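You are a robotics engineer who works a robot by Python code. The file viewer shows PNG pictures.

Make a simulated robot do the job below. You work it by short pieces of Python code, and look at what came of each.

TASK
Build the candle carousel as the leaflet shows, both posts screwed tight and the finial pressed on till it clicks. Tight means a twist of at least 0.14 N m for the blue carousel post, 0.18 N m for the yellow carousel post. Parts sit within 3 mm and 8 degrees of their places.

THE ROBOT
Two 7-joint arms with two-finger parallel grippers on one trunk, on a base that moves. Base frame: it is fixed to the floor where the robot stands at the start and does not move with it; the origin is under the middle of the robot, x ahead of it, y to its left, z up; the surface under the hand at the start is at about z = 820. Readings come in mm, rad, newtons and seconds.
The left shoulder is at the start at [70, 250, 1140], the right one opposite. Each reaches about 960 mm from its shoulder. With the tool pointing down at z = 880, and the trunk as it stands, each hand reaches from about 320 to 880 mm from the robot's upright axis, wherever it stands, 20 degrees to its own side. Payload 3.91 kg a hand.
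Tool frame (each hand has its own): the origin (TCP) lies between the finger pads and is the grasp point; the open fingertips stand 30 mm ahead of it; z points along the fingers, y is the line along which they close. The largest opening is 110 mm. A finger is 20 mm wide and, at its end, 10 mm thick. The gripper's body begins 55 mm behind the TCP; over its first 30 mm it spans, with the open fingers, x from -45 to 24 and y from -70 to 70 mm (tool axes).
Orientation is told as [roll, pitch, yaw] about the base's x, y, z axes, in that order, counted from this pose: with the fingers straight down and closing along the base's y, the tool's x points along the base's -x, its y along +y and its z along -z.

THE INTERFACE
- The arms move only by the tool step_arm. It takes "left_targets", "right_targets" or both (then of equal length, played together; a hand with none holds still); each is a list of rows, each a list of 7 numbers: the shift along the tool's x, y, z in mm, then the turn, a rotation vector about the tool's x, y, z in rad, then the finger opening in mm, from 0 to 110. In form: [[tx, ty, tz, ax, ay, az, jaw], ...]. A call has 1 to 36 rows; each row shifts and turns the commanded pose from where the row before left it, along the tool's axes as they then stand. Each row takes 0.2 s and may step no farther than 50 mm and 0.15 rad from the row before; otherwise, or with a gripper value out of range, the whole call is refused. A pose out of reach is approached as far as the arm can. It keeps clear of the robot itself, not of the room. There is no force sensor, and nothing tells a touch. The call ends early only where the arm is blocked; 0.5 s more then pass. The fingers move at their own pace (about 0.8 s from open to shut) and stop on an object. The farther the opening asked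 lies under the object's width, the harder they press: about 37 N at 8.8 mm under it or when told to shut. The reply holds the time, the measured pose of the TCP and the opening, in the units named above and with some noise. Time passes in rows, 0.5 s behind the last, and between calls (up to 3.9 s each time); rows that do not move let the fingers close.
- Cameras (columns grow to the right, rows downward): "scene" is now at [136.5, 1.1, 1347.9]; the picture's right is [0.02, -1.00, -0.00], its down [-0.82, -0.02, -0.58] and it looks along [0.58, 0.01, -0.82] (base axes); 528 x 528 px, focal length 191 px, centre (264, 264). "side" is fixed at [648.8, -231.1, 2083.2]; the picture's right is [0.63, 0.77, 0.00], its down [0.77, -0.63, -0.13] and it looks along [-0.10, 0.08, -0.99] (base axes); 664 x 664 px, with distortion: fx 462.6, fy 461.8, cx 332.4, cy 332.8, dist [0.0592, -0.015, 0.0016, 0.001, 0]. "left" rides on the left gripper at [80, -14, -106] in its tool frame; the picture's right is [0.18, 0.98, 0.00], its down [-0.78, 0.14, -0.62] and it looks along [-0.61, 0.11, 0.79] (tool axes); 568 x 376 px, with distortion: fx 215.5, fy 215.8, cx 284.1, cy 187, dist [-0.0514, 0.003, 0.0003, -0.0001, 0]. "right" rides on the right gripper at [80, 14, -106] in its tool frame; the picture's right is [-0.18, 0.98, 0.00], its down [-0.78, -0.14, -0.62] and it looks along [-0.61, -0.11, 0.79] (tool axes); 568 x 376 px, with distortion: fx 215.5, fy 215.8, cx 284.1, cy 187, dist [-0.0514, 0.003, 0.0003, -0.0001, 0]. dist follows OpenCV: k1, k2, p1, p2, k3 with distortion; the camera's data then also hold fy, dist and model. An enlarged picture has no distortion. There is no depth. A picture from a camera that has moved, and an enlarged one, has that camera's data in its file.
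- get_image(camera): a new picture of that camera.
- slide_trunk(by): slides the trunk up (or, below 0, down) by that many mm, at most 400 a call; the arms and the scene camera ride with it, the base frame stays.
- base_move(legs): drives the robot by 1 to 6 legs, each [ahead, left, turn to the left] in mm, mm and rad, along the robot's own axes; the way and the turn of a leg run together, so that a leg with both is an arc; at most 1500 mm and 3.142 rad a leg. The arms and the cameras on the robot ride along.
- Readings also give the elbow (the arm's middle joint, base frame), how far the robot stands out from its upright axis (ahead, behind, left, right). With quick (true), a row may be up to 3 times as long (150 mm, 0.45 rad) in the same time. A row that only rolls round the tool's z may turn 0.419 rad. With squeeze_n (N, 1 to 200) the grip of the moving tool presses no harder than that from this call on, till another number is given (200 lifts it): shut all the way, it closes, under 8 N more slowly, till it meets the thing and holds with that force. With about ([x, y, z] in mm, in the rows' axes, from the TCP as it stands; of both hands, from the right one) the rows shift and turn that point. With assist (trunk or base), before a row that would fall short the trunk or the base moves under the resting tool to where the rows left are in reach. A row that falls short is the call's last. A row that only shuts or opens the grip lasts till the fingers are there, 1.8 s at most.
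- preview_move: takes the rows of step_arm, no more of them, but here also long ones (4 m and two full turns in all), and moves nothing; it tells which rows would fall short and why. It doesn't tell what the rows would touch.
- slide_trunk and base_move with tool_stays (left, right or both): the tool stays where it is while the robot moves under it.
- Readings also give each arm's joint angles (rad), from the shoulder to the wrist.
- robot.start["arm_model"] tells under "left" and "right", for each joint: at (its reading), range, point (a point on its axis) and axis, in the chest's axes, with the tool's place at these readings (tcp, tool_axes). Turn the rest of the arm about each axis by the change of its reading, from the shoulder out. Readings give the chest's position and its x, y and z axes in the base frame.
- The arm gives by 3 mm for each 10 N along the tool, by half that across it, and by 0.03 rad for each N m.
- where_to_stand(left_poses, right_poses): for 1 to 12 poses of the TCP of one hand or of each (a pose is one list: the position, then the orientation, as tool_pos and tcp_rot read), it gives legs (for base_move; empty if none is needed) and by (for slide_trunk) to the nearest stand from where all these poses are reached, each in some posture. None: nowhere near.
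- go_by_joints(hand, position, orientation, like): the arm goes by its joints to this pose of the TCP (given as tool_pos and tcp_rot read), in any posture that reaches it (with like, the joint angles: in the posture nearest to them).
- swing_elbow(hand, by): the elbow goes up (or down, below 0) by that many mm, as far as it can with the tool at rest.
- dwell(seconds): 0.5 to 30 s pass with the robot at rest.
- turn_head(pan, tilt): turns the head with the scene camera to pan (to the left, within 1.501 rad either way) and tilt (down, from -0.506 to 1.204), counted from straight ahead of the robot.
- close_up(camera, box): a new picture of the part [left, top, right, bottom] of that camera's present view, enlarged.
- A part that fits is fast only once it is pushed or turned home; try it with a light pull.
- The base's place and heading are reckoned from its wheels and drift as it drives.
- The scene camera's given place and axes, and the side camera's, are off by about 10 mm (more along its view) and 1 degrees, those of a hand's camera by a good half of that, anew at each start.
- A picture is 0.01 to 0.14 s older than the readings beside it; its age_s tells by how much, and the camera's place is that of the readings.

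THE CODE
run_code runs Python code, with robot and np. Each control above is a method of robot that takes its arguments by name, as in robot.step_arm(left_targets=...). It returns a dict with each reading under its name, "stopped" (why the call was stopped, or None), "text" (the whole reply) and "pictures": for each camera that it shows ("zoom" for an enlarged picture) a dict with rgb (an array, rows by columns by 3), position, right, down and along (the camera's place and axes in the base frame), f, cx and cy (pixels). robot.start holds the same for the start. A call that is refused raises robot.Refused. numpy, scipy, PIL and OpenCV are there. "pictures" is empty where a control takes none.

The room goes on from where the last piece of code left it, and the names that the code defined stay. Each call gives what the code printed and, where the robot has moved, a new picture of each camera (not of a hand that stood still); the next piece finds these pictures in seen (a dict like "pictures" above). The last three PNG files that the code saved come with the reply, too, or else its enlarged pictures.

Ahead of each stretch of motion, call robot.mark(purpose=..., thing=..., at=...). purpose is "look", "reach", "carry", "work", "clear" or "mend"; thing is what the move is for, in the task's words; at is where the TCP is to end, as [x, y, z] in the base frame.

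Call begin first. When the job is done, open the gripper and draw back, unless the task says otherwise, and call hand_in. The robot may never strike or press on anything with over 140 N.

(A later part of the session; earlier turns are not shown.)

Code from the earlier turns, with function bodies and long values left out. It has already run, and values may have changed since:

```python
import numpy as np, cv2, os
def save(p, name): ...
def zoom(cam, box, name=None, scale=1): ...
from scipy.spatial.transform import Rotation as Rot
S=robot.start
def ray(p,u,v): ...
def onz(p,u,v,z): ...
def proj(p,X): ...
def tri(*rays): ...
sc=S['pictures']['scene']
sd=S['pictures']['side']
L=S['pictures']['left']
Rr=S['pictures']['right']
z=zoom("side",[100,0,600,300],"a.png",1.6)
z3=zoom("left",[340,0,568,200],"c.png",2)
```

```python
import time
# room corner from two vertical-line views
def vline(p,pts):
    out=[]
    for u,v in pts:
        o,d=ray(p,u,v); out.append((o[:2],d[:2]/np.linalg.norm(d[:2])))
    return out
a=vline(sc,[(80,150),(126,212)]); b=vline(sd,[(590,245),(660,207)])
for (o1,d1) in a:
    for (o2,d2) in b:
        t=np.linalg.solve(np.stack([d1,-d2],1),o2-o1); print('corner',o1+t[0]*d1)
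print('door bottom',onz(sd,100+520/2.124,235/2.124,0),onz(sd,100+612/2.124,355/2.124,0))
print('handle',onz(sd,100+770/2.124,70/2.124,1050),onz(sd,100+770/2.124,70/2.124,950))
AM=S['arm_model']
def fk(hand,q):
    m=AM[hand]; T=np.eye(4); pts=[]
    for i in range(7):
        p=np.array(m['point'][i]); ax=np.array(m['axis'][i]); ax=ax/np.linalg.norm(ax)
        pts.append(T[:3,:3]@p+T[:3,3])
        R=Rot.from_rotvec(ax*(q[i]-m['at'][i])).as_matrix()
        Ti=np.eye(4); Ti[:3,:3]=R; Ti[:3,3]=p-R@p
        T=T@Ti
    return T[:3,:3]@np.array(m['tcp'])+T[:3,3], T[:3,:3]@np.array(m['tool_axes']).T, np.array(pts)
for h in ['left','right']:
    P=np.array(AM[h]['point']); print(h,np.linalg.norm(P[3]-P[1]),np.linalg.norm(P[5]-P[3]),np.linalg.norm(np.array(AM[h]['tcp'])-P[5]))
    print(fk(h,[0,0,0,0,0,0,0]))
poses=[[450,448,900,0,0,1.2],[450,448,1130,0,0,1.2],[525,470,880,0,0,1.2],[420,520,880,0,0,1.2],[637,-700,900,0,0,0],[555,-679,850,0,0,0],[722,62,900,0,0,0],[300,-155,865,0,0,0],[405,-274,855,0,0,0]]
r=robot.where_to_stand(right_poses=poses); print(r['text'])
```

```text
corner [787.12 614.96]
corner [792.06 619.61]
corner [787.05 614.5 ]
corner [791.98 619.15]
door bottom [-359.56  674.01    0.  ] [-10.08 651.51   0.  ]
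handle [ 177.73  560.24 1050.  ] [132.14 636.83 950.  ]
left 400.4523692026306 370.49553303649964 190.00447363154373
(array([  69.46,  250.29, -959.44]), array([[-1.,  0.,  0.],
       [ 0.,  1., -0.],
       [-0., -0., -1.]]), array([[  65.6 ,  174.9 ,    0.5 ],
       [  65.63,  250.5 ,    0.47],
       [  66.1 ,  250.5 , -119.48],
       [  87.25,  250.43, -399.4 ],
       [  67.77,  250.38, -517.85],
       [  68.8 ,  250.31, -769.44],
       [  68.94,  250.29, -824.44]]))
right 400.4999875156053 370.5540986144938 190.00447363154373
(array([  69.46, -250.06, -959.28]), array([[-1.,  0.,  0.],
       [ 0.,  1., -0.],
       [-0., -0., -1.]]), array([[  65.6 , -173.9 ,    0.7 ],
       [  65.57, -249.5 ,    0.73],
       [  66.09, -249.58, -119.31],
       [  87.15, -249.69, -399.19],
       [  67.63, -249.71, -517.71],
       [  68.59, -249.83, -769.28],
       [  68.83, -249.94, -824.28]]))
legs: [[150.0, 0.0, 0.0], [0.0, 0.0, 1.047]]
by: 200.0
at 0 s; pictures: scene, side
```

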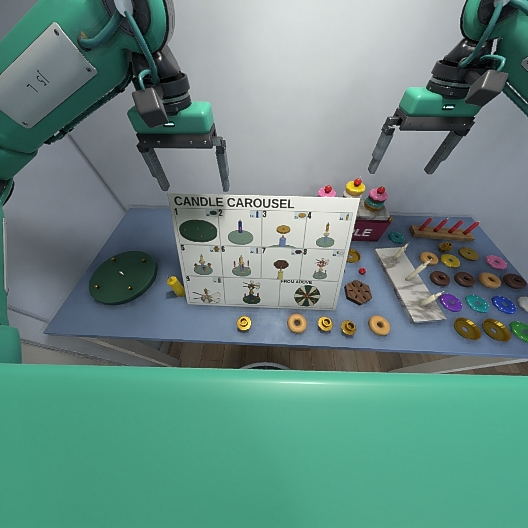

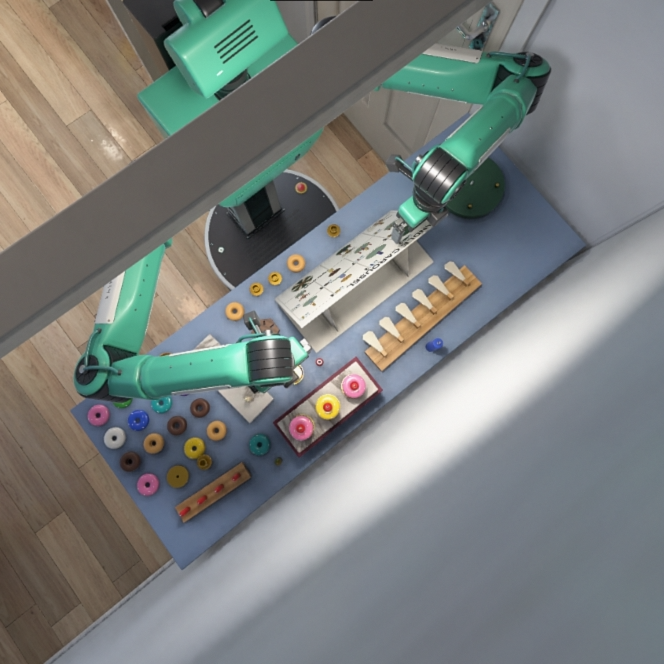

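```python
from scipy.optimize import least_squares
R0=np.diag([-1.,1,-1])
def Rof(rpy): return Rot.from_euler('xyz',rpy).as_matrix()@R0
def rpyof(R): return Rot.from_matrix(R@R0.T).as_euler('xyz')
def Rz(a): return np.array([[np.cos(a),-np.sin(a),0],[np.sin(a),np.cos(a),0],[0,0,1.]])
def rod(ax,a):
    K=np.array([[0,-ax[2],ax[1]],[ax[2],0,-ax[0]],[-ax[1],ax[0],0]]); return np.eye(3)+np.sin(a)*K+(1-np.cos(a))*K@K
_M={h:dict(p=np.array(AM[h]['point']),a=np.array(AM[h]['axis'])/np.linalg.norm(AM[h]['axis'],axis=1)[:,None],at=np.array(AM[h]['at']),tcp=np.array(AM[h]['tcp']),T=np.array(AM[h]['tool_axes']).T,rng=np.array(AM[h]['range'])) for h in AM}
def fk(hand,q,jac=False):
    m=_M[hand]; R=np.eye(3); t=np.zeros(3); pts=[]; axs=[]
    for i in range(7):
        pts.append(R@m['p'][i]+t); axs.append(R@m['a'][i])
        Ri=rod(m['a'][i],q[i]-m['at'][i]); t=t+R@(m['p'][i]-Ri@m['p'][i]); R=R@Ri
    P=R@m['tcp']+t; pts=np.array(pts); axs=np.array(axs)
    if jac: return P,R@m['T'],pts,axs
    return P,R@m['T'],pts
def elbow_for(hand,W,sw):
    # elbow for wrist W (chest frame), swivel sw: 0 = up, +90deg = outward
    Sh=_M[hand]['p'][1]; d=W-Sh; D=np.linalg.norm(d); u=d/D
    a,b=400.5,370.5
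    if D>a+b-2: return None
    x=(a*a-b*b+D*D)/(2*D); r=np.sqrt(max(a*a-x*x,0))
    up=np.array([0,0,1.])-u*u[2]; up/=np.linalg.norm(up)
    out=np.cross(u,up)*(1 if hand=='right' else -1)
    return Sh+u*x+r*(np.cos(sw)*up+np.sin(sw)*out)
def ik(hand,P,R,q0,E=None,it=40,we=0.3):
    q=np.array(q0,float); rng=_M[hand]['rng']
    for k in range(it):
        p,r,pts,axs=fk(hand,q,True)
        e=np.r_[P-p,200*Rot.from_matrix(R@r.T).as_rotvec()]
        J=np.vstack([np.cross(axs,p-pts).T,200*axs.T])
        if E is not None:
            Je=np.cross(axs,pts[3]-pts).T; Je[:,3:]=0
            w=we if k<it-8 else 0.0
            e=np.r_[e,w*(E-pts[3])]; J=np.vstack([J,w*Je])
        dq=np.linalg.solve(J.T@J+25*np.eye(7),J.T@e)
        s=np.abs(dq).max()
        if s>0.4: dq*=0.4/s
        q=np.clip(q+dq,rng[:,0],rng[:,1])
    p,r,pts=fk(hand,q)
    return q,np.linalg.norm(P-p)+200*np.linalg.norm(Rot.from_matrix(R@r.T).as_rotvec()),pts
def segdist(a,b,c,d,n=25):
    s=np.linspace(0,1,n)[:,None]; A=a+(b-a)*s; B=c+(d-c)*s
    return np.min(np.linalg.norm(A[:,None]-B[None],axis=2))
LT=(np.array([494,-200,1096.]),np.array([494,220,1096.]))
targets={'baseC':(450,448,900),'baseTop':(450,448,1120),'pegFar':(505,500,880),'cand':(637,-700,900),'candUp':(637,-700,1000),'disc':(555,-679,850),'blue':(722,62,900),'blade1':(650,242,870),'blade6':(655,-53,870),'cup1':(298,59,870),'cup2':(302,-155,870),'cup3':(294,-214,870),'hub':(405,-274,855),'yel':(399,262,890),'fin':(691,-450,865)}
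for (bx,by,th,h) in [(0,0,35,200),(0,0,45,200),(40,0,45,200),(60,0,40,230),(0,30,45,250)]:
    C=np.array([bx,by,0])+Rz(np.radians(th))@np.array([5,0,1140.+h]); RC=Rz(np.radians(th))
    print('stand',bx,by,th,h,'shoulder',C+RC@_M['right']['p'][1])
    for n,T in targets.items():
        P=RC.T@(np.array(T,float)-C); W=P+[0,0,190]; out=[]
        for sw in [20,45,70,90,110]:
            E=elbow_for('right',W,np.radians(sw))
            if E is None: out.append('far'); break
            Sh=_M['right']['p'][1]; u=(E-Sh)/400.5
            j2=np.arcsin(-u[1]); j1=np.arctan2(u[0],-u[2])
            Eb=C+RC@E; Wb=C+RC@W; Sb=C+RC@Sh
            cl=min(segdist(Sb,Eb,*LT),segdist(Eb,Wb,*LT))
            f=(W-E)/370.5; j6=np.arccos(-f[2])
            out.append('%d:(%.1f,%.1f,j6 %.1f,cl %d)'%(sw,j1,j2,j6,cl))
        print('  ',n,'D=%d'%np.linalg.norm(W-_M['right']['p'][1]),' '.join(out))
```

```text
.2,cl 128) 110:(0.9,0.6,j6 1.4,cl 60)
   blade6 D=517 20:(1.8,0.8,j6 0.3,cl 156) 45:(1.7,1.1,j6 0.6,cl 152) 70:(0.9,1.3,j6 1.0,cl 130) 90:(0.2,1.2,j6 1.2,cl 90) 110:(-0.0,0.9,j6 1.4,cl 54)
   cup1 D=344 20:(1.6,-0.1,j6 0.6,cl 151) 45:(1.5,0.2,j6 0.8,cl 108) 70:(1.3,0.5,j6 1.1,cl 68) 90:(1.0,0.7,j6 1.3,cl 37) 110:(0.6,0.8,j6 1.4,cl 7)
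   cup2 D=292 20:(0.5,1.3,j6 1.0,cl 115) 45:(-0.8,1.2,j6 1.1,cl 166) 70:(-1.0,0.8,j6 1.2,cl 195) 90:(-1.0,0.5,j6 1.3,cl 195) 110:(-1.0,0.2,j6 1.4,cl 195)
   cup3 D=301 20:(-1.3,1.1,j6 0.9,cl 197) 45:(-1.3,0.7,j6 1.0,cl 203) 70:(-1.2,0.4,j6 1.2,cl 203) 90:(-1.1,0.1,j6 1.3,cl 203) 110:(-1.0,-0.2,j6 1.4,cl 203)
   hub D=375 20:(-1.9,1.4,j6 0.5,cl 125) 45:(-1.4,1.0,j6 0.8,cl 126) 70:(-1.2,0.7,j6 1.0,cl 126) 90:(-1.1,0.4,j6 1.2,cl 126) 110:(-0.9,0.2,j6 1.4,cl 126)
   yel D=498 20:(1.8,-0.1,j6 0.3,cl 95) 45:(1.7,0.2,j6 0.6,cl 77) 70:(1.4,0.4,j6 1.0,cl 57) 90:(1.2,0.5,j6 1.2,cl 37) 110:(0.9,0.5,j6 1.5,cl 7)
   fin D=634 20:(-3.0,1.5,j6 0.5,cl 278) 45:(-1.4,1.3,j6 0.7,cl 281) 70:(-1.0,1.1,j6 1.0,cl 276) 90:(-0.8,1.0,j6 1.2,cl 266) 110:(-0.6,0.8,j6 1.4,cl 248)
stand 40 0 45 200 shoulder [ 266.34 -126.5  1340.7 ]
   baseC D=653 20:(1.7,-0.3,j6 0.6,cl 183) 45:(1.6,-0.1,j6 0.8,cl 154) 70:(1.4,0.0,j6 1.1,cl 113) 90:(1.2,0.1,j6 1.2,cl 73) 110:(1.1,0.1,j6 1.4,cl 30)
   baseTop D=603 20:(2.1,-0.2,j6 0.9,cl 313) 45:(2.0,-0.0,j6 1.1,cl 300) 70:(1.7,0.1,j6 1.3,cl 269) 90:(1.5,0.2,j6 1.5,cl 227) 110:(1.3,0.1,j6 1.8,cl 164)
   pegFar D=723 20:(1.5,-0.3,j6 0.8,cl 170) 45:(1.4,-0.2,j6 0.9,cl 143) 70:(1.3,-0.1,j6 1.1,cl 108) 90:(1.2,-0.1,j6 1.2,cl 76) 110:(1.1,-0.1,j6 1.3,cl 41)
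   cand D=727 20:(-1.4,1.2,j6 0.9,cl 291) 45:(-1.3,1.1,j6 1.0,cl 295) 70:(-1.1,1.0,j6 1.1,cl 290) 90:(-1.0,0.9,j6 1.2,cl 280) 110:(-0.8,0.9,j6 1.4,cl 264)
   candUp D=699 20:(-2.0,1.2,j6 0.9,cl 321) 45:(-1.7,1.1,j6 1.1,cl 322) 70:(-1.5,1.0,j6 1.2,cl 317) 90:(-1.2,0.9,j6 1.4,cl 306) 110:(-1.0,0.9,j6 1.5,cl 288)
   disc D=692 20:(-1.5,1.1,j6 0.7,cl 306) 45:(-1.4,0.9,j6 0.8,cl 311) 70:(-1.2,0.8,j6 1.0,cl 308) 90:(-1.0,0.7,j6 1.2,cl 300) 110:(-0.9,0.6,j6 1.3,cl 284)
   blue D=553 20:(1.8,0.6,j6 0.4,cl 222) 45:(1.7,0.9,j6 0.7,cl 222) 70:(1.3,1.1,j6 1.0,cl 210) 90:(0.8,1.1,j6 1.3,cl 151) 110:(0.5,0.9,j6 1.5,cl 84)
   blade1 D=601 20:(1.7,0.2,j6 0.5,cl 149) 45:(1.6,0.5,j6 0.7,cl 155) 70:(1.3,0.6,j6 1.0,cl 156) 90:(1.1,0.7,j6 1.2,cl 142) 110:(0.8,0.6,j6 1.4,cl 78)
   blade6 D=485 20:(1.9,0.8,j6 0.3,cl 161) 45:(1.7,1.2,j6 0.6,cl 159) 70:(0.8,1.3,j6 1.0,cl 143) 90:(0.1,1.2,j6 1.2,cl 105) 110:(-0.1,0.9,j6 1.5,cl 69)
   cup1 D=337 20:(1.6,-0.3,j6 0.7,cl 158) 45:(1.5,0.0,j6 0.8,cl 108) 70:(1.3,0.4,j6 1.1,cl 62) 90:(1.0,0.6,j6 1.3,cl 30) 110:(0.7,0.7,j6 1.4,cl 6)
   cup2 D=284 20:(-0.6,1.2,j6 1.1,cl 145) 45:(-1.0,0.9,j6 1.2,cl 188) 70:(-1.1,0.5,j6 1.2,cl 195) 90:(-1.1,0.2,j6 1.3,cl 195) 110:(-1.0,-0.1,j6 1.4,cl 195)
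   cup3 D=295 20:(-1.3,0.8,j6 1.0,cl 203) 45:(-1.3,0.4,j6 1.1,cl 203) 70:(-1.2,0.0,j6 1.2,cl 203) 90:(-1.1,-0.3,j6 1.3,cl 203) 110:(-0.9,-0.5,j6 1.4,cl 203)
   hub D=358 20:(-1.6,1.2,j6 0.6,cl 126) 45:(-1.4,0.9,j6 0.8,cl 126) 70:(-1.2,0.5,j6 1.0,cl 126) 90:(-1.1,0.3,j6 1.2,cl 126) 110:(-0.9,0.0,j6 1.4,cl 126)
   yel D=486 20:(1.8,-0.2,j6 0.3,cl 95) 45:(1.7,0.1,j6 0.6,cl 75) 70:(1.4,0.3,j6 1.0,cl 52) 90:(1.2,0.4,j6 1.2,cl 31) 110:(0.9,0.5,j6 1.5,cl 5)
   fin D=605 20:(-2.6,1.4,j6 0.5,cl 289) 45:(-1.5,1.3,j6 0.7,cl 290) 70:(-1.2,1.1,j6 1.0,cl 283) 90:(-0.9,0.9,j6 1.2,cl 271) 110:(-0.7,0.8,j6 1.4,cl 251)
stand 60 0 40 230 shoulder [ 274.46 -145.75 1370.7 ]
   baseC D=679 20:(1.6,-0.4,j6 0.7,cl 179) 45:(1.5,-0.3,j6 0.8,cl 152) 70:(1.3,-0.1,j6 1.0,cl 115) 90:(1.2,-0.1,j6 1.2,cl 79) 110:(1.0,-0.1,j6 1.4,cl 42)
   baseTop D=622 20:(2.1,-0.3,j6 0.9,cl 314) 45:(1.9,-0.1,j6 1.0,cl 302) 70:(1.7,-0.0,j6 1.3,cl 273) 90:(1.5,0.0,j6 1.5,cl 234) 110:(1.3,0.0,j6 1.7,cl 181)
   pegFar D=748 20:(1.4,-0.4,j6 0.9,cl 154) 45:(1.3,-0.4,j6 1.0,cl 134) 70:(1.2,-0.3,j6 1.1,cl 108) 90:(1.2,-0.3,j6 1.2,cl 85) 110:(1.1,-0.3,j6 1.3,cl 64)
   cand D=719 20:(-1.3,1.3,j6 0.8,cl 315) 45:(-1.2,1.2,j6 0.9,cl 317) 70:(-1.0,1.0,j6 1.1,cl 311) 90:(-0.9,1.0,j6 1.2,cl 300) 110:(-0.7,0.9,j6 1.3,cl 282)
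   candUp D=686 20:(-2.1,1.3,j6 0.8,cl 343) 45:(-1.7,1.1,j6 1.0,cl 343) 70:(-1.4,1.0,j6 1.2,cl 337) 90:(-1.2,0.9,j6 1.3,cl 326) 110:(-0.9,0.9,j6 1.5,cl 307)
   disc D=687 20:(-1.4,1.2,j6 0.6,cl 325) 45:(-1.3,1.0,j6 0.8,cl 329) 70:(-1.1,0.9,j6 1.0,cl 325) 90:(-0.9,0.7,j6 1.1,cl 315) 110:(-0.8,0.7,j6 1.3,cl 298)
   blue D=567 20:(1.7,0.5,j6 0.4,cl 223) 45:(1.6,0.7,j6 0.7,cl 224) 70:(1.3,0.9,j6 1.0,cl 215) 90:(0.9,0.9,j6 1.2,cl 171) 110:(0.6,0.8,j6 1.4,cl 105)
   blade1 D=622 20:(1.6,0.1,j6 0.5,cl 149) 45:(1.5,0.3,j6 0.7,cl 155) 70:(1.3,0.5,j6 1.0,cl 156) 90:(1.1,0.5,j6 1.2,cl 152) 110:(0.9,0.5,j6 1.4,cl 96)
   blade6 D=499 20:(1.7,0.7,j6 0.3,cl 162) 45:(1.5,1.0,j6 0.6,cl 161) 70:(0.9,1.2,j6 0.9,cl 150) 90:(0.4,1.1,j6 1.2,cl 115) 110:(0.1,0.9,j6 1.4,cl 75)
   cup1 D=372 20:(1.6,-0.5,j6 0.6,cl 164) 45:(1.4,-0.1,j6 0.8,cl 116) 70:(1.3,0.2,j6 1.0,cl 71) 90:(1.1,0.4,j6 1.2,cl 39) 110:(0.8,0.6,j6 1.4,cl 11)
   cup2 D=312 20:(0.5,1.1,j6 1.2,cl 95) 45:(-0.4,1.1,j6 1.2,cl 155) 70:(-0.9,0.8,j6 1.2,cl 193) 90:(-1.0,0.5,j6 1.2,cl 195) 110:(-1.0,0.2,j6 1.3,cl 195)
   cup3 D=318 20:(-1.1,0.8,j6 1.0,cl 203) 45:(-1.2,0.4,j6 1.1,cl 203) 70:(-1.1,0.0,j6 1.2,cl 203) 90:(-1.1,-0.3,j6 1.2,cl 203) 110:(-0.9,-0.5,j6 1.3,cl 203)
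   hub D=373 20:(-1.1,1.4,j6 0.7,cl 126) 45:(-1.2,1.0,j6 0.8,cl 126) 70:(-1.1,0.6,j6 1.0,cl 126) 90:(-1.0,0.4,j6 1.2,cl 126) 110:(-0.9,0.1,j6 1.4,cl 126)
   yel D=516 20:(1.7,-0.3,j6 0.3,cl 95) 45:(1.6,-0.0,j6 0.6,cl 76) 70:(1.4,0.2,j6 1.0,cl 55) 90:(1.1,0.3,j6 1.2,cl 36) 110:(0.9,0.3,j6 1.4,cl 11)
   fin D=604 20:(2.6,1.5,j6 0.4,cl 296) 45:(-1.3,1.4,j6 0.7,cl 297) 70:(-1.0,1.1,j6 0.9,cl 290) 90:(-0.8,0.9,j6 1.2,cl 277) 110:(-0.6,0.8,j6 1.4,cl 257)
stand 0 30 45 250 shoulder [ 226.34  -96.5  1390.7 ]
   baseC D=661 20:(1.6,-0.2,j6 0.6,cl 192) 45:(1.5,-0.0,j6 0.8,cl 163) 70:(1.3,0.1,j6 1.0,cl 122) 90:(1.2,0.2,j6 1.2,cl 84) 110:(1.0,0.2,j6 1.3,cl 46)
   baseTop D=594 20:(2.1,-0.1,j6 0.8,cl 315) 45:(1.9,0.1,j6 1.0,cl 307) 70:(1.7,0.2,j6 1.2,cl 279) 90:(1.5,0.3,j6 1.5,cl 238) 110:(1.2,0.2,j6 1.7,cl 179)
   pegFar D=732 20:(1.4,-0.2,j6 0.8,cl 181) 45:(1.3,-0.1,j6 0.9,cl 155) 70:(1.2,-0.0,j6 1.0,cl 122) 90:(1.1,-0.0,j6 1.1,cl 92) 110:(1.0,-0.0,j6 1.3,cl 66)
   cand D=789 far
   candUp D=757 20:(-1.2,1.3,j6 1.1,cl 324) 45:(-1.2,1.2,j6 1.2,cl 325) 70:(-1.0,1.2,j6 1.2,cl 319) 90:(-0.9,1.1,j6 1.3,cl 309) 110:(-0.8,1.1,j6 1.4,cl 295)
   disc D=755 20:(-0.8,1.1,j6 0.9,cl 295) 45:(-0.9,1.0,j6 0.9,cl 301) 70:(-0.8,1.0,j6 1.0,cl 298) 90:(-0.7,0.9,j6 1.1,cl 290) 110:(-0.7,0.9,j6 1.2,cl 276)
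   blue D=601 20:(1.7,0.7,j6 0.4,cl 217) 45:(1.5,0.9,j6 0.7,cl 213) 70:(1.1,1.0,j6 1.0,cl 193) 90:(0.7,1.0,j6 1.2,cl 147) 110:(0.4,0.9,j6 1.4,cl 73)
   blade1 D=635 20:(1.6,0.3,j6 0.5,cl 145) 45:(1.4,0.5,j6 0.7,cl 149) 70:(1.2,0.6,j6 0.9,cl 146) 90:(1.0,0.7,j6 1.1,cl 130) 110:(0.8,0.6,j6 1.3,cl 77)
   blade6 D=543 20:(1.7,0.9,j6 0.3,cl 157) 45:(1.4,1.2,j6 0.6,cl 150) 70:(0.5,1.3,j6 0.9,cl 127) 90:(0.0,1.1,j6 1.1,cl 83) 110:(-0.1,0.9,j6 1.4,cl 34)
   cup1 D=372 20:(1.5,-0.1,j6 0.7,cl 142) 45:(1.4,0.3,j6 0.8,cl 104) 70:(1.1,0.6,j6 1.0,cl 75) 90:(0.8,0.8,j6 1.2,cl 55) 110:(0.4,0.8,j6 1.3,cl 38)
   cup2 D=344 20:(-0.6,1.2,j6 0.9,cl 154) 45:(-1.0,0.9,j6 1.0,cl 191) 70:(-1.1,0.6,j6 1.1,cl 195) 90:(-1.0,0.3,j6 1.2,cl 195) 110:(-1.0,-0.0,j6 1.3,cl 195)
   cup3 D=357 20:(-1.2,1.0,j6 0.8,cl 202) 45:(-1.2,0.6,j6 0.9,cl 203) 70:(-1.2,0.2,j6 1.1,cl 203) 90:(-1.1,-0.0,j6 1.2,cl 203) 110:(-0.9,-0.3,j6 1.3,cl 203)
   hub D=427 20:(-1.4,1.3,j6 0.5,cl 125) 45:(-1.3,0.9,j6 0.7,cl 126) 70:(-1.2,0.6,j6 1.0,cl 126) 90:(-1.0,0.4,j6 1.2,cl 126) 110:(-0.9,0.1,j6 1.3,cl 126)
   yel D=504 20:(1.7,-0.1,j6 0.3,cl 95) 45:(1.6,0.2,j6 0.6,cl 78) 70:(1.3,0.4,j6 0.9,cl 60) 90:(1.1,0.5,j6 1.2,cl 45) 110:(0.8,0.5,j6 1.4,cl 24)
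   fin D=673 20:(-0.4,1.5,j6 0.6,cl 267) 45:(-0.9,1.3,j6 0.7,cl 267) 70:(-0.8,1.1,j6 1.0,cl 258) 90:(-0.7,1.0,j6 1.1,cl 244) 110:(-0.5,0.8,j6 1.3,cl 223)
at 0 s; pictures: none, as the robot has not moved
```

```python
robot.mark(purpose="look", thing="overhead beam and free room beside the table", at=S['left_tool_pos'])
r=robot.turn_head(pan=-0.45, tilt=0.0)
print(r['text'])
up=r['pictures']['scene']
```

```text
t: 1.6
left_tool_pos: [479.2, 148.1, 1142.6]
left_tcp_rot: [0.0, 0.002, 0.0]
left_grip_width: 110.2
left_joint angles: [1.689, 0.651, -1.162, 1.967, -1.281, 1.97, -1.747]
left_elbow: [395.1, 475.4, 1185.7]
right_tool_pos: [545.3, -278.4, 1145.6]
right_tcp_rot: [0.001, 0.002, 0.0]
right_grip_width: 110.2
right_joint angles: [1.679, 0.873, -1.18, 1.801, -1.381, 2.011, -2.157]
right_elbow: [340.3, -547.5, 1176.1]
trunk travel left (down, up): [-575.0, 365.0]
robot x, y, heading: [0.4, 1.5, 0.003]
stands out: [600.0, 290.0, 557.0, 628.0]
chest position: [5.0, -0.7, 1140.2]
chest axes: [[1.0, 0.0, -0.0039], [0.0, 1.0, 0.0004], [0.0039, -0.0004, 1.0]]
head pan, tilt: [-0.452, 0.0]
Traceback (most recent call last):
  File "code9", line 5, in <module>
    up=r['pictures']['scene']
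       ~~~~~~~~~~~~~^^^^^^^^^
KeyError: 'scene'
at 2 s; pictures: scene, side
```

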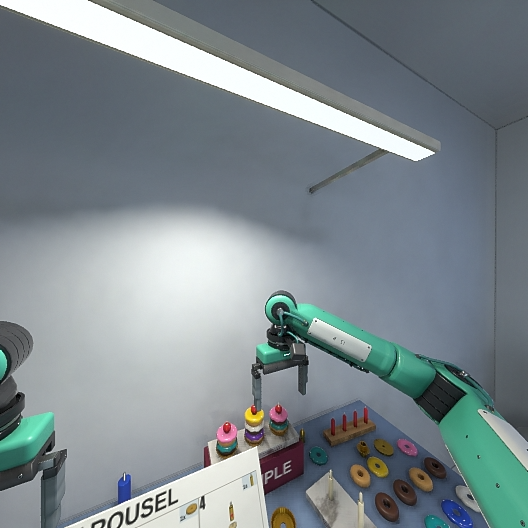

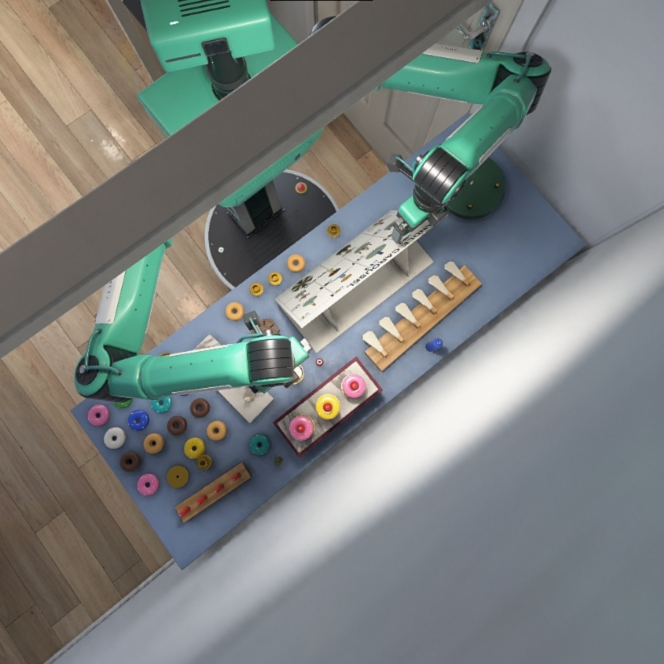

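```python
up=seen['scene']; print({k:v for k,v in up.items() if k!='rgb'})
def plane(p,a,b):
    o,d1=ray(p,*a); _,d2=ray(p,*b); n=np.cross(d1,d2); n/=np.linalg.norm(n); return n,n@o
def line_at_y(P1,P2,y):
    A=np.array([P1[0],P2[0],[0,1,0]]); return np.linalg.solve(A,[P1[1],P2[1],y])
for y in [-400,0,200]:
    print('near top',line_at_y(plane(up,(157,0),(441,142)),plane(sd,(0,263),(368,0)),y),'far bottom',line_at_y(plane(up,(0,6),(417,161)),plane(sd,(0,357),(487,0)),y))
o,d=ray(up,497,130); print('corner dir',o,d, o+d*(760-o[0])/d[0])
o,d=ray(up,311,190); print('bracket',o+d*(765-o[0])/d[0])
```

```text
{'position': array([ 150.2,  -46.4, 1444. ]), 'right': array([-0.44, -0.9 ,  0.  ]), 'down': array([-0.,  0., -1.]), 'along': array([ 0.9 , -0.44, -0.  ]), 'f': 191.1, 'cx': 264.0, 'cy': 264.0, 'age_s': 0.046}
near top [ 525.36 -400.   1904.43] far bottom [ 481.36 -400.   1755.  ]
near top [ 522.36    0.   1888.93] far bottom [ 485.64    0.   1747.01]
near top [ 520.86  200.   1881.19] far bottom [ 487.78  200.   1743.02]
corner dir [ 150.2  -46.4 1444. ] [ 0.22 -0.89  0.4 ] [  760.   -2566.84  2592.56]
bracket [ 765.   -555.45 1740.98]
at 2 s; pictures: none, as the robot has not moved
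```

```python
def chk(stand,names,hand='left',sws=[45,70,90,105]):
    bx,by,th,h=stand
    RC=Rz(np.radians(th)); C=np.array([bx,by,0])+RC@np.array([5,0,1140.+h])
    Sh=_M[hand]['p'][1]; sg=1 if hand=='left' else -1
    print('stand',stand,'shoulder',C+RC@Sh)
    for n in names:
        T=targets[n]; P=RC.T@(np.array(T,float)-C); W=P+[0,0,190]; out=[]
        for sw in sws:
            E=elbow_for(hand,W,np.radians(sw))
            if E is None: out.append('far'); break
            u=(E-Sh)/400.5; j2=np.arcsin(sg*u[1]); j1=np.arctan2(u[0],-u[2])
            Eb=C+RC@E; Wb=C+RC@W; Sb=C+RC@Sh
            cl=min(segdist(Sb,Eb,*LT),segdist(Eb,Wb,*LT))
            f=(W-E)/370.5; j6=np.arccos(-f[2])
            out.append('%d:(%.1f,%.2f,j6 %.1f,cl %d,Ey %d Ez %d)'%(sw,j1,j2,j6,cl,Eb[1],Eb[2]))
        print(' ',n,'D=%d'%np.linalg.norm(W-Sh),' '.join(out))
targets.update({'hi':(450,448,1200),'hi2':(600,100,1200),'cup4':(571,-602,865),'cand1':(656,-557,900),'candHi':(637,-700,1200)})
chk((0,0,0,200),['blue','baseC','baseTop','hi','hi2','yel'])
chk((0,-170,0,200),['blue','baseC','pegFar','baseTop','hi','hi2','yel','blade1','blade6','cup1','cup2','cup3','hub'])
chk((0,-350,-35,200),['cand','cand1','candHi','disc','cup4','fin'])
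```

```text
stand (0, 0, 0, 200) shoulder [  70.6  250.5 1340.5]
  blue D=722 45:(1.5,-0.04,j6 1.0,cl 140,Ey 233 Ez 1298) 70:(1.3,0.05,j6 1.1,cl 115,Ey 268 Ez 1252) 90:(1.2,0.08,j6 1.2,cl 85,Ey 280 Ez 1209) 105:(1.1,0.07,j6 1.3,cl 60,Ey 279 Ez 1177)
  baseC D=495 45:(1.8,1.02,j6 0.7,cl 232,Ey 592 Ez 1383) 70:(1.2,1.23,j6 1.0,cl 232,Ey 627 Ez 1290) 90:(0.5,1.17,j6 1.3,cl 232,Ey 619 Ez 1203) 105:(0.2,1.03,j6 1.4,cl 232,Ey 593 Ez 1137)
  baseTop D=428 45:(2.6,0.92,j6 0.9,cl 315,Ey 569 Ez 1548) 70:(2.4,1.26,j6 1.2,cl 315,Ey 631 Ez 1432) 90:(1.3,1.40,j6 1.5,cl 315,Ey 645 Ez 1323) 105:(0.6,1.27,j6 1.8,cl 315,Ey 632 Ez 1240)
  hi D=430 45:(2.8,0.84,j6 1.0,cl 374,Ey 549 Ez 1592) 70:(2.7,1.19,j6 1.3,cl 374,Ey 621 Ez 1476) 90:(2.0,1.39,j6 1.6,cl 374,Ey 644 Ez 1368) 105:(1.0,1.33,j6 1.9,cl 374,Ey 639 Ez 1286)
  hi2 D=552 45:(2.2,0.27,j6 1.1,cl 312,Ey 356 Ez 1556) 70:(1.9,0.42,j6 1.4,cl 312,Ey 414 Ez 1458) 90:(1.6,0.46,j6 1.6,cl 286,Ey 427 Ez 1367) 105:(1.5,0.43,j6 1.8,cl 249,Ey 417 Ez 1297)
  yel D=419 45:(1.7,0.64,j6 0.7,cl 105,Ey 489 Ez 1371) 70:(1.3,0.89,j6 1.0,cl 105,Ey 562 Ez 1279) 90:(0.9,0.96,j6 1.3,cl 105,Ey 579 Ez 1193) 105:(0.5,0.91,j6 1.4,cl 105,Ey 566 Ez 1127)
stand (0, -170, 0, 200) shoulder [  70.6   80.5 1340.5]
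  blue D=698 45:(1.5,0.26,j6 0.9,cl 143,Ey 185 Ez 1317) 70:(1.4,0.37,j6 1.1,cl 112,Ey 223 Ez 1261) 90:(1.2,0.39,j6 1.2,cl 77,Ey 234 Ez 1209) 105:(1.1,0.38,j6 1.4,cl 49,Ey 229 Ez 1169)
  baseC D=584 45:(1.8,1.22,j6 0.7,cl 232,Ey 457 Ez 1367) 70:(0.9,1.35,j6 1.0,cl 232,Ey 471 Ez 1284) 90:(0.2,1.22,j6 1.3,cl 232,Ey 456 Ez 1206) 105:(0.1,1.07,j6 1.4,cl 232,Ey 431 Ez 1148)
  pegFar D=661 45:(1.5,1.12,j6 0.8,cl 272,Ey 441 Ez 1325) 70:(1.0,1.20,j6 1.0,cl 275,Ey 454 Ez 1259) 90:(0.6,1.13,j6 1.2,cl 274,Ey 443 Ez 1198) 105:(0.4,1.03,j6 1.3,cl 271,Ey 424 Ez 1151)
  baseTop D=529 45:(2.7,1.06,j6 1.0,cl 315,Ey 429 Ez 1521) 70:(2.8,1.36,j6 1.3,cl 315,Ey 472 Ez 1419) 90:(0.6,1.52,j6 1.5,cl 315,Ey 480 Ez 1323) 105:(0.2,1.34,j6 1.7,cl 315,Ey 470 Ez 1251)
  hi D=530 45:(2.9,0.96,j6 1.1,cl 374,Ey 408 Ez 1563) 70:(3.0,1.26,j6 1.4,cl 374,Ey 461 Ez 1462) 90:(2.8,1.50,j6 1.6,cl 374,Ey 479 Ez 1367) 105:(0.5,1.44,j6 1.8,cl 374,Ey 477 Ez 1295)
  hi2 D=532 45:(2.3,0.54,j6 1.1,cl 312,Ey 287 Ez 1563) 70:(2.0,0.75,j6 1.4,cl 311,Ey 352 Ez 1462) 90:(1.7,0.81,j6 1.6,cl 283,Ey 369 Ez 1367) 105:(1.4,0.77,j6 1.8,cl 243,Ey 360 Ez 1295)
  yel D=456 45:(1.8,1.08,j6 0.6,cl 105,Ey 433 Ez 1375) 70:(1.0,1.29,j6 1.0,cl 105,Ey 465 Ez 1282) 90:(0.2,1.19,j6 1.3,cl 105,Ey 452 Ez 1195) 105:(-0.0,1.02,j6 1.4,cl 105,Ey 421 Ez 1129)
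  blade1 D=663 45:(1.5,0.62,j6 0.8,cl 98,Ey 314 Ez 1318) 70:(1.3,0.74,j6 1.0,cl 85,Ey 350 Ez 1253) 90:(1.0,0.75,j6 1.2,cl 73,Ey 354 Ez 1192) 105:(0.9,0.71,j6 1.3,cl 64,Ey 342 Ez 1146)
  blade6 D=661 45:(1.5,0.13,j6 0.8,cl 109,Ey 133 Ez 1319) 70:(1.3,0.26,j6 1.0,cl 83,Ey 184 Ez 1254) 90:(1.2,0.31,j6 1.2,cl 48,Ey 202 Ez 1192) 105:(1.0,0.31,j6 1.3,cl 18,Ey 201 Ez 1146)
  cup1 D=361 45:(1.5,0.55,j6 0.8,cl 166,Ey 289 Ez 1326) 70:(1.2,0.83,j6 1.0,cl 189,Ey 376 Ez 1248) 90:(0.8,0.95,j6 1.3,cl 199,Ey 405 Ez 1175) 105:(0.4,0.93,j6 1.4,cl 199,Ey 400 Ez 1120)
  cup2 D=433 45:(1.6,-0.20,j6 0.7,cl 151,Ey 2 Ez 1354) 70:(1.4,0.07,j6 1.0,cl 129,Ey 107 Ez 1265) 90:(1.2,0.23,j6 1.2,cl 108,Ey 171 Ez 1182) 105:(1.0,0.31,j6 1.4,cl 114,Ey 201 Ez 1120)
  cup3 D=464 45:(1.6,-0.35,j6 0.6,cl 161,Ey -55 Ez 1358) 70:(1.4,-0.10,j6 1.0,cl 133,Ey 41 Ez 1268) 90:(1.2,0.06,j6 1.2,cl 103,Ey 103 Ez 1185) 105:(1.0,0.14,j6 1.4,cl 95,Ey 135 Ez 1121)
  hub D=569 45:(1.6,-0.34,j6 0.7,cl 83,Ey -52 Ez 1338) 70:(1.4,-0.14,j6 1.0,cl 74,Ey 24 Ez 1258) 90:(1.2,-0.03,j6 1.2,cl 74,Ey 68 Ez 1182) 105:(1.0,0.02,j6 1.4,cl 87,Ey 87 Ez 1124)
stand (0, -350, -35, 200) shoulder [ 201.51 -185.3  1340.5 ]
  cand D=719 45:(1.5,-0.01,j6 1.0,cl 270,Ey -416 Ez 1301) 70:(1.4,0.08,j6 1.1,cl 227,Ey -382 Ez 1254) 90:(1.2,0.11,j6 1.2,cl 191,Ey -364 Ez 1209) 105:(1.1,0.11,j6 1.3,cl 169,Ey -358 Ez 1175)
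  cand1 D=638 45:(1.6,0.32,j6 0.8,cl 260,Ey -301 Ez 1348) 70:(1.4,0.46,j6 1.0,cl 196,Ey -242 Ez 1276) 90:(1.2,0.50,j6 1.2,cl 134,Ey -214 Ez 1208) 105:(1.0,0.48,j6 1.4,cl 83,Ey -206 Ez 1156)
  candHi D=676 45:(2.0,0.10,j6 1.3,cl 352,Ey -363 Ez 1497) 70:(1.8,0.20,j6 1.5,cl 316,Ey -339 Ez 1429) 90:(1.6,0.22,j6 1.6,cl 279,Ey -336 Ez 1366) 105:(1.5,0.21,j6 1.8,cl 250,Ey -342 Ez 1318)
  disc D=677 45:(1.5,-0.01,j6 0.8,cl 268,Ey -415 Ez 1299) 70:(1.3,0.12,j6 1.0,cl 209,Ey -366 Ez 1239) 90:(1.2,0.17,j6 1.2,cl 159,Ey -337 Ez 1182) 105:(1.0,0.17,j6 1.3,cl 127,Ey -324 Ez 1140)
  cup4 D=625 45:(1.5,0.17,j6 0.7,cl 262,Ey -354 Ez 1330) 70:(1.4,0.33,j6 1.0,cl 191,Ey -292 Ez 1257) 90:(1.2,0.38,j6 1.2,cl 124,Ey -256 Ez 1189) 105:(1.0,0.38,j6 1.3,cl 72,Ey -241 Ez 1137)
  fin D=625 45:(1.5,0.52,j6 0.7,cl 219,Ey -219 Ez 1330) 70:(1.3,0.67,j6 1.0,cl 168,Ey -156 Ez 1257) 90:(1.1,0.70,j6 1.2,cl 114,Ey -127 Ez 1189) 105:(0.9,0.66,j6 1.3,cl 59,Ey -121 Ez 1137)
at 2 s; pictures: none, as the robot has not moved
```

```python
Z={}
Z['l_yel']=zoom('left',[330,10,420,70],'a.png',2)
Z['l_base']=zoom('left',[385,25,535,145],'b.png',2)
Z['r_blades']=zoom('right',[385,45,568,170],'c.png',2)
for k in Z: print(k,Z[k]['rgb'].shape,Z[k]['f'],Z[k]['cx'],Z[k]['cy'],Z[k]['position'])
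```

```text
l_yel (377, 568, 3) 1180.1 -239.3 1028.0 [ 397.8  133.1 1249.2]
l_base (377, 568, 3) 584.5 -235.9 491.8 [ 397.8  133.1 1249.2]
r_blades (377, 568, 3) 553.6 -262.4 417.9 [ 464.8 -265.6 1250.6]
at 2 s; pictures: a.png, b.png, c.png
```

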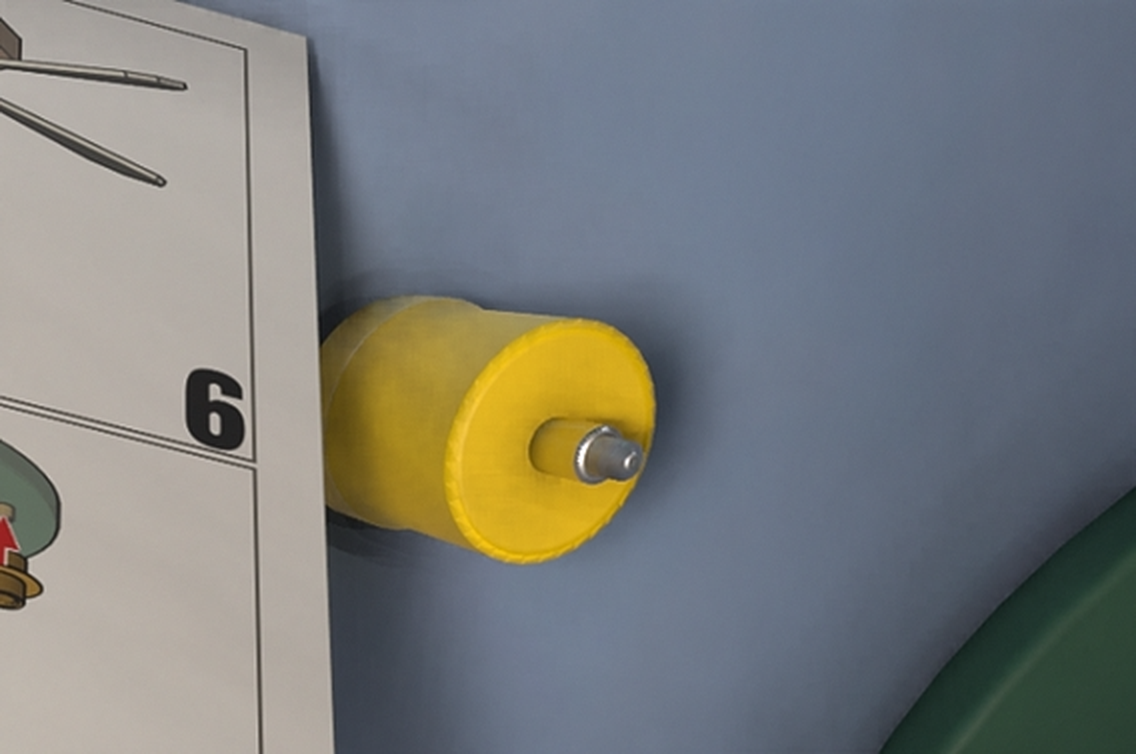

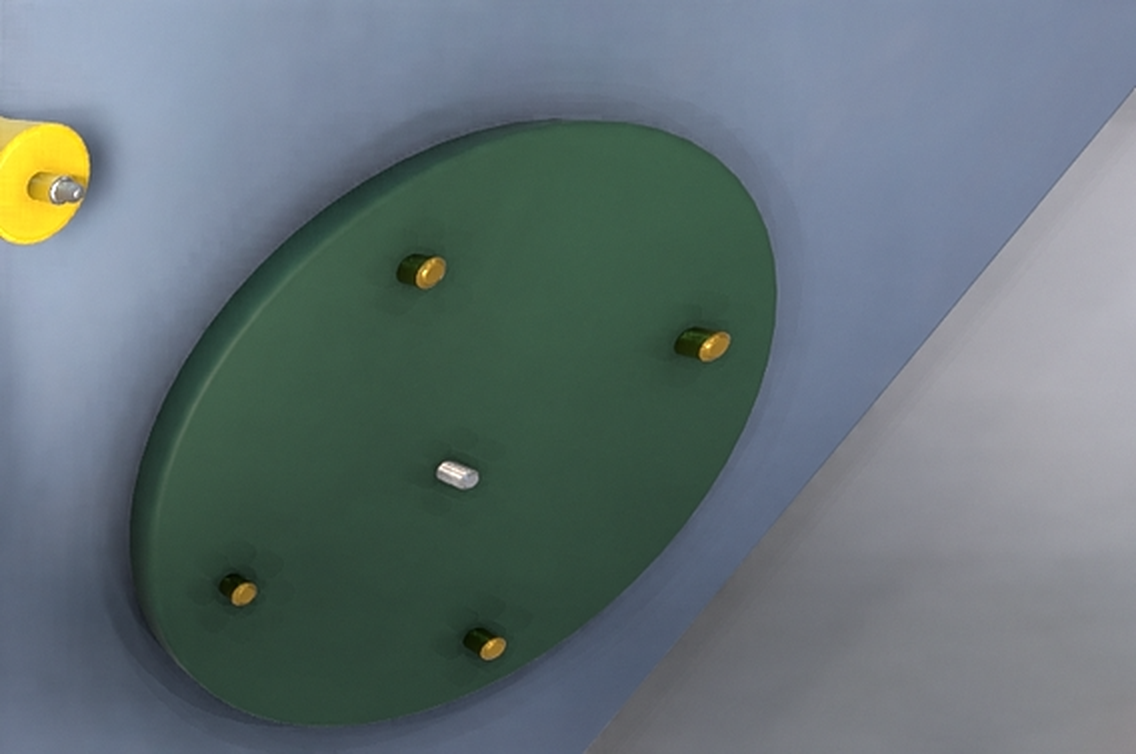

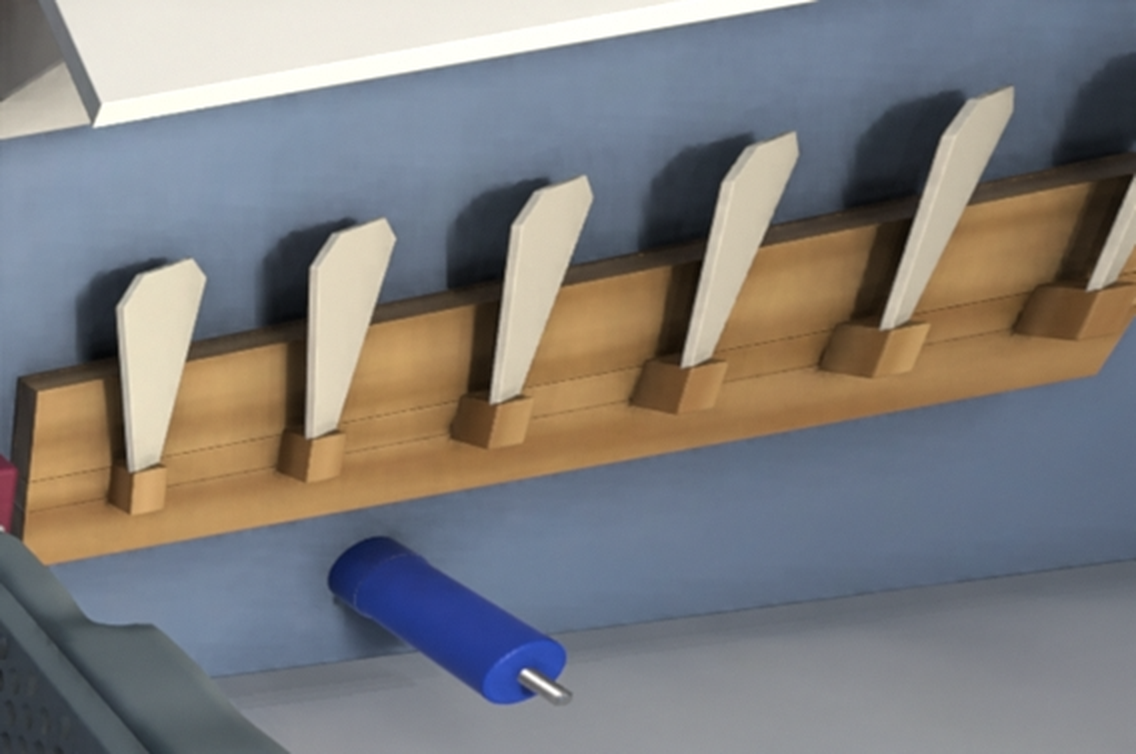

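```python
Z['r_blue']=zoom('right',[420,115,510,175],'a.png',2)
Z['r_far']=zoom('right',[80,95,250,190],'b.png',2)
Z['s_blades']=zoom('side',[355,270,465,380],'c.png',1.6)
```

```text
at 2 s; pictures: a.png, b.png, c.png
```

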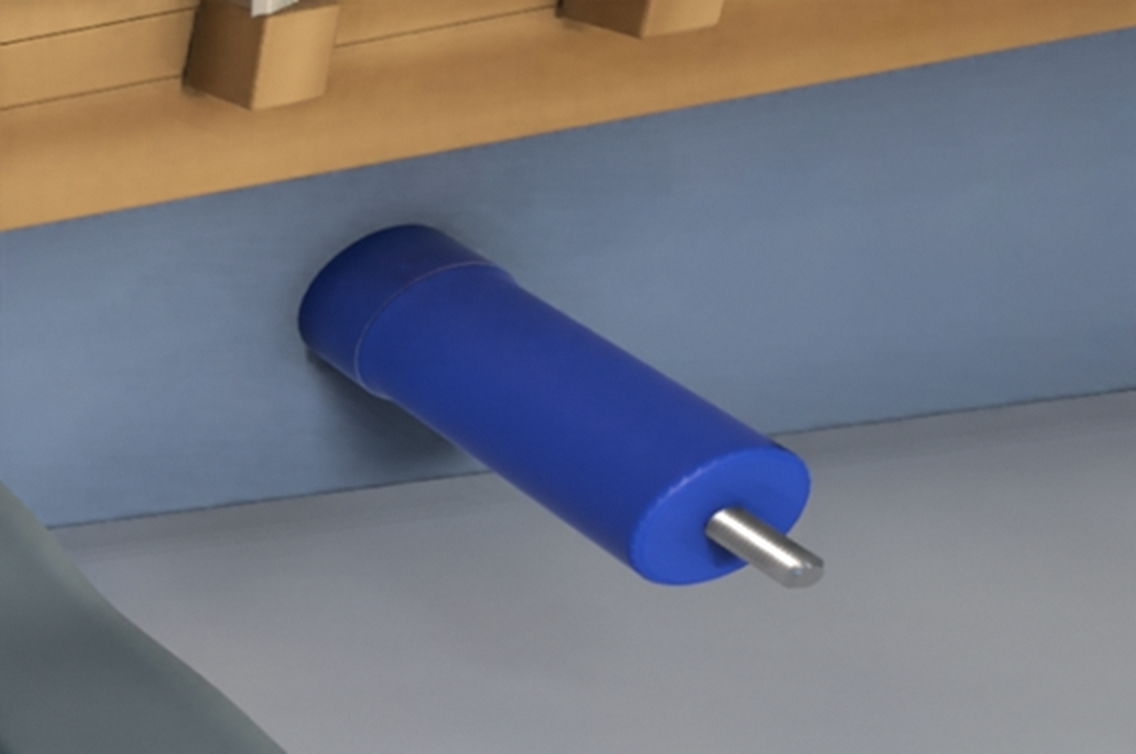

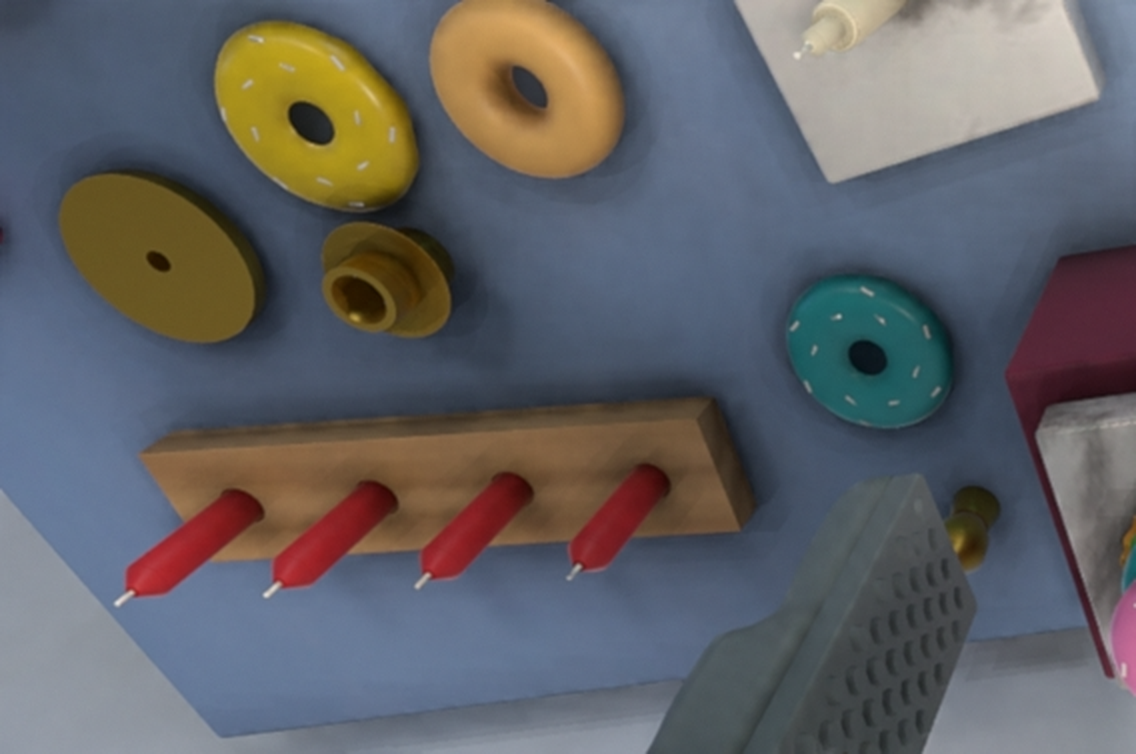

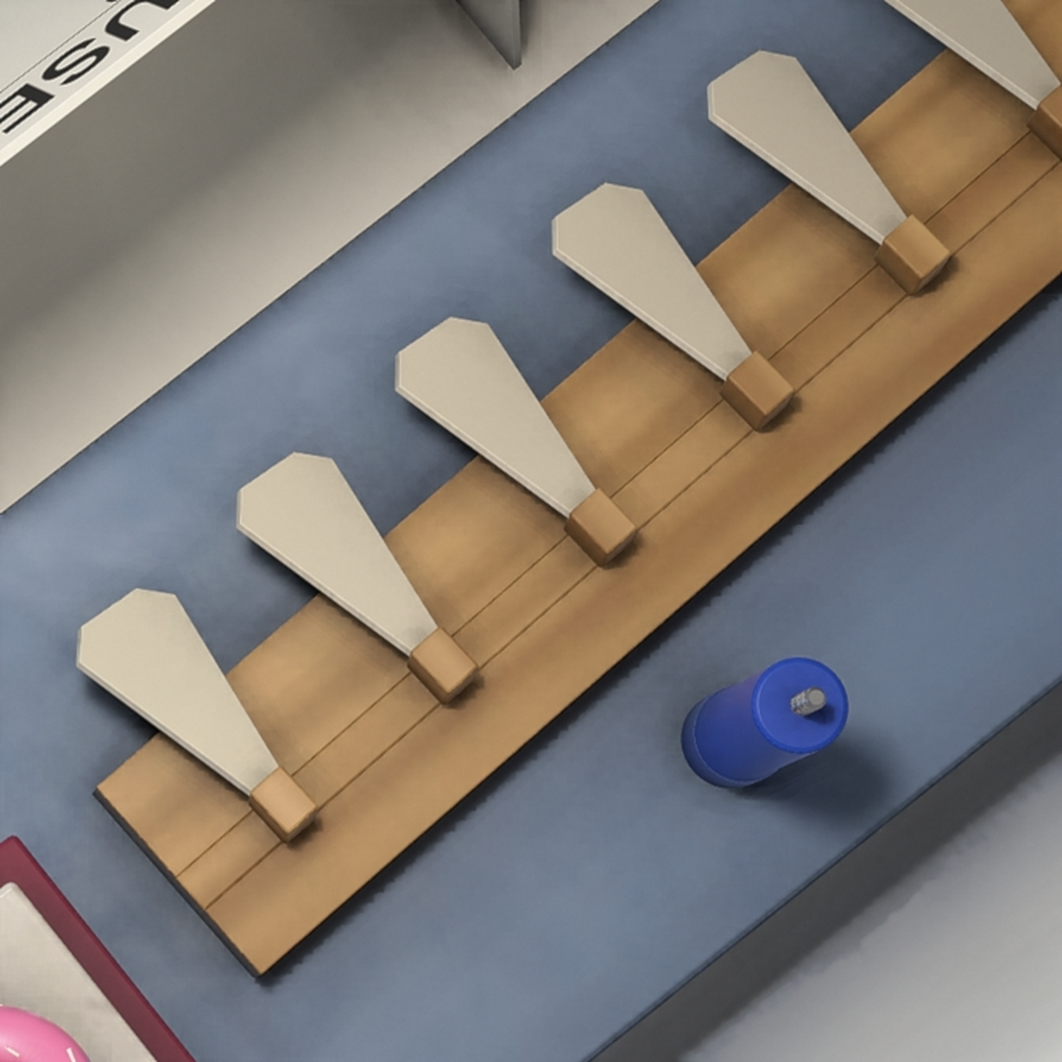

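```python
for i in range(4):
    r=robot.get_image(camera='left'); p=r['pictures']['left']
    print(p['position'],np.array2string(np.array(p['right']),precision=4),np.array2string(np.array(p['down']),precision=4),np.array2string(np.array(p['along']),precision=4), r.get('left_tool_pos'))
print(r['text'])
print(np.array2string(np.array(L['right']),precision=4),np.array2string(np.array(L['down']),precision=4),np.array2string(np.array(L['along']),precision=4))
def rz(z,u,v,s=2): return ray(z,(u+.5)/s-.5,(v+.5)/s-.5)
print('blue tip',tri(rz(Z['r_blue'],803,571),rz(Z['s_blades'],813,700,1.6),ray(L,225.5,206)))
print('blue top',tri(rz(Z['r_blue'],722,520),rz(Z['s_blades'],800,705,1.6)))
for i,(a,b) in enumerate([((148,489),(286,803)),((324,456),(446,662)),((510,421),(605,523)),((701,386),(763,386)),((902,348),(920,249))]):
    print('root top',i,tri(rz(Z['r_blades'],*a),rz(Z['s_blades'],*b,1.6)))
print('rack corner',tri(rz(Z['r_blades'],35,387),rz(Z['s_blades'],99,789,1.6)))
print(robot.preview_move(left_targets=[[0,0,-100,0,0,0,110]])['text'])
```

```text
[ 397.8  133.1 1249.2] [-0.1794  0.9837  0.0012] [0.7766 0.1408 0.614 ] [ 0.6039  0.1111 -0.7893] None
[ 397.8  133.1 1249.2] [-0.1794  0.9837  0.0012] [0.7766 0.1408 0.614 ] [ 0.6039  0.1111 -0.7893] None
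[ 397.8  133.1 1249.2] [-0.1794  0.9837  0.0012] [0.7766 0.1408 0.614 ] [ 0.6039  0.1111 -0.7893] None
[ 397.8  133.1 1249.2] [-0.1794  0.9837  0.0012] [0.7766 0.1408 0.614 ] [ 0.6039  0.1111 -0.7893] None
taken
[-0.1793  0.9838  0.0006] [0.776  0.141  0.6147] [ 0.6047  0.1107 -0.7888]
blue tip (array([720.88,  63.91, 921.38]), [3.1095081589292612, 5.102620083397634, 3.9095679432445563])
blue top (array([718.28,  57.76, 913.66]), [0.7278750909166712, 0.7278750909165371])
root top 0 (array([651.8 , -55.6 , 861.67]), [1.4601413690772227, 1.4601413690771723])
root top 1 (array([650.19,   3.24, 861.92]), [1.0974562970909971, 1.097456297090925])
root top 2 (array([648.53,  62.21, 862.71]), [1.2017668163849597, 1.2017668163848219])
root top 3 (array([647.29, 121.03, 863.  ]), [1.0923501137556686, 1.0923501137557325])
root top 4 (array([645.75, 180.2 , 863.27]), [1.1438946423986247, 1.143894642398595])
rack corner (array([615.83, -90.47, 840.04]), [1.2855894627950069, 1.2855894627953137])
every row is in reach
at 2 s; pictures: scene, side
```

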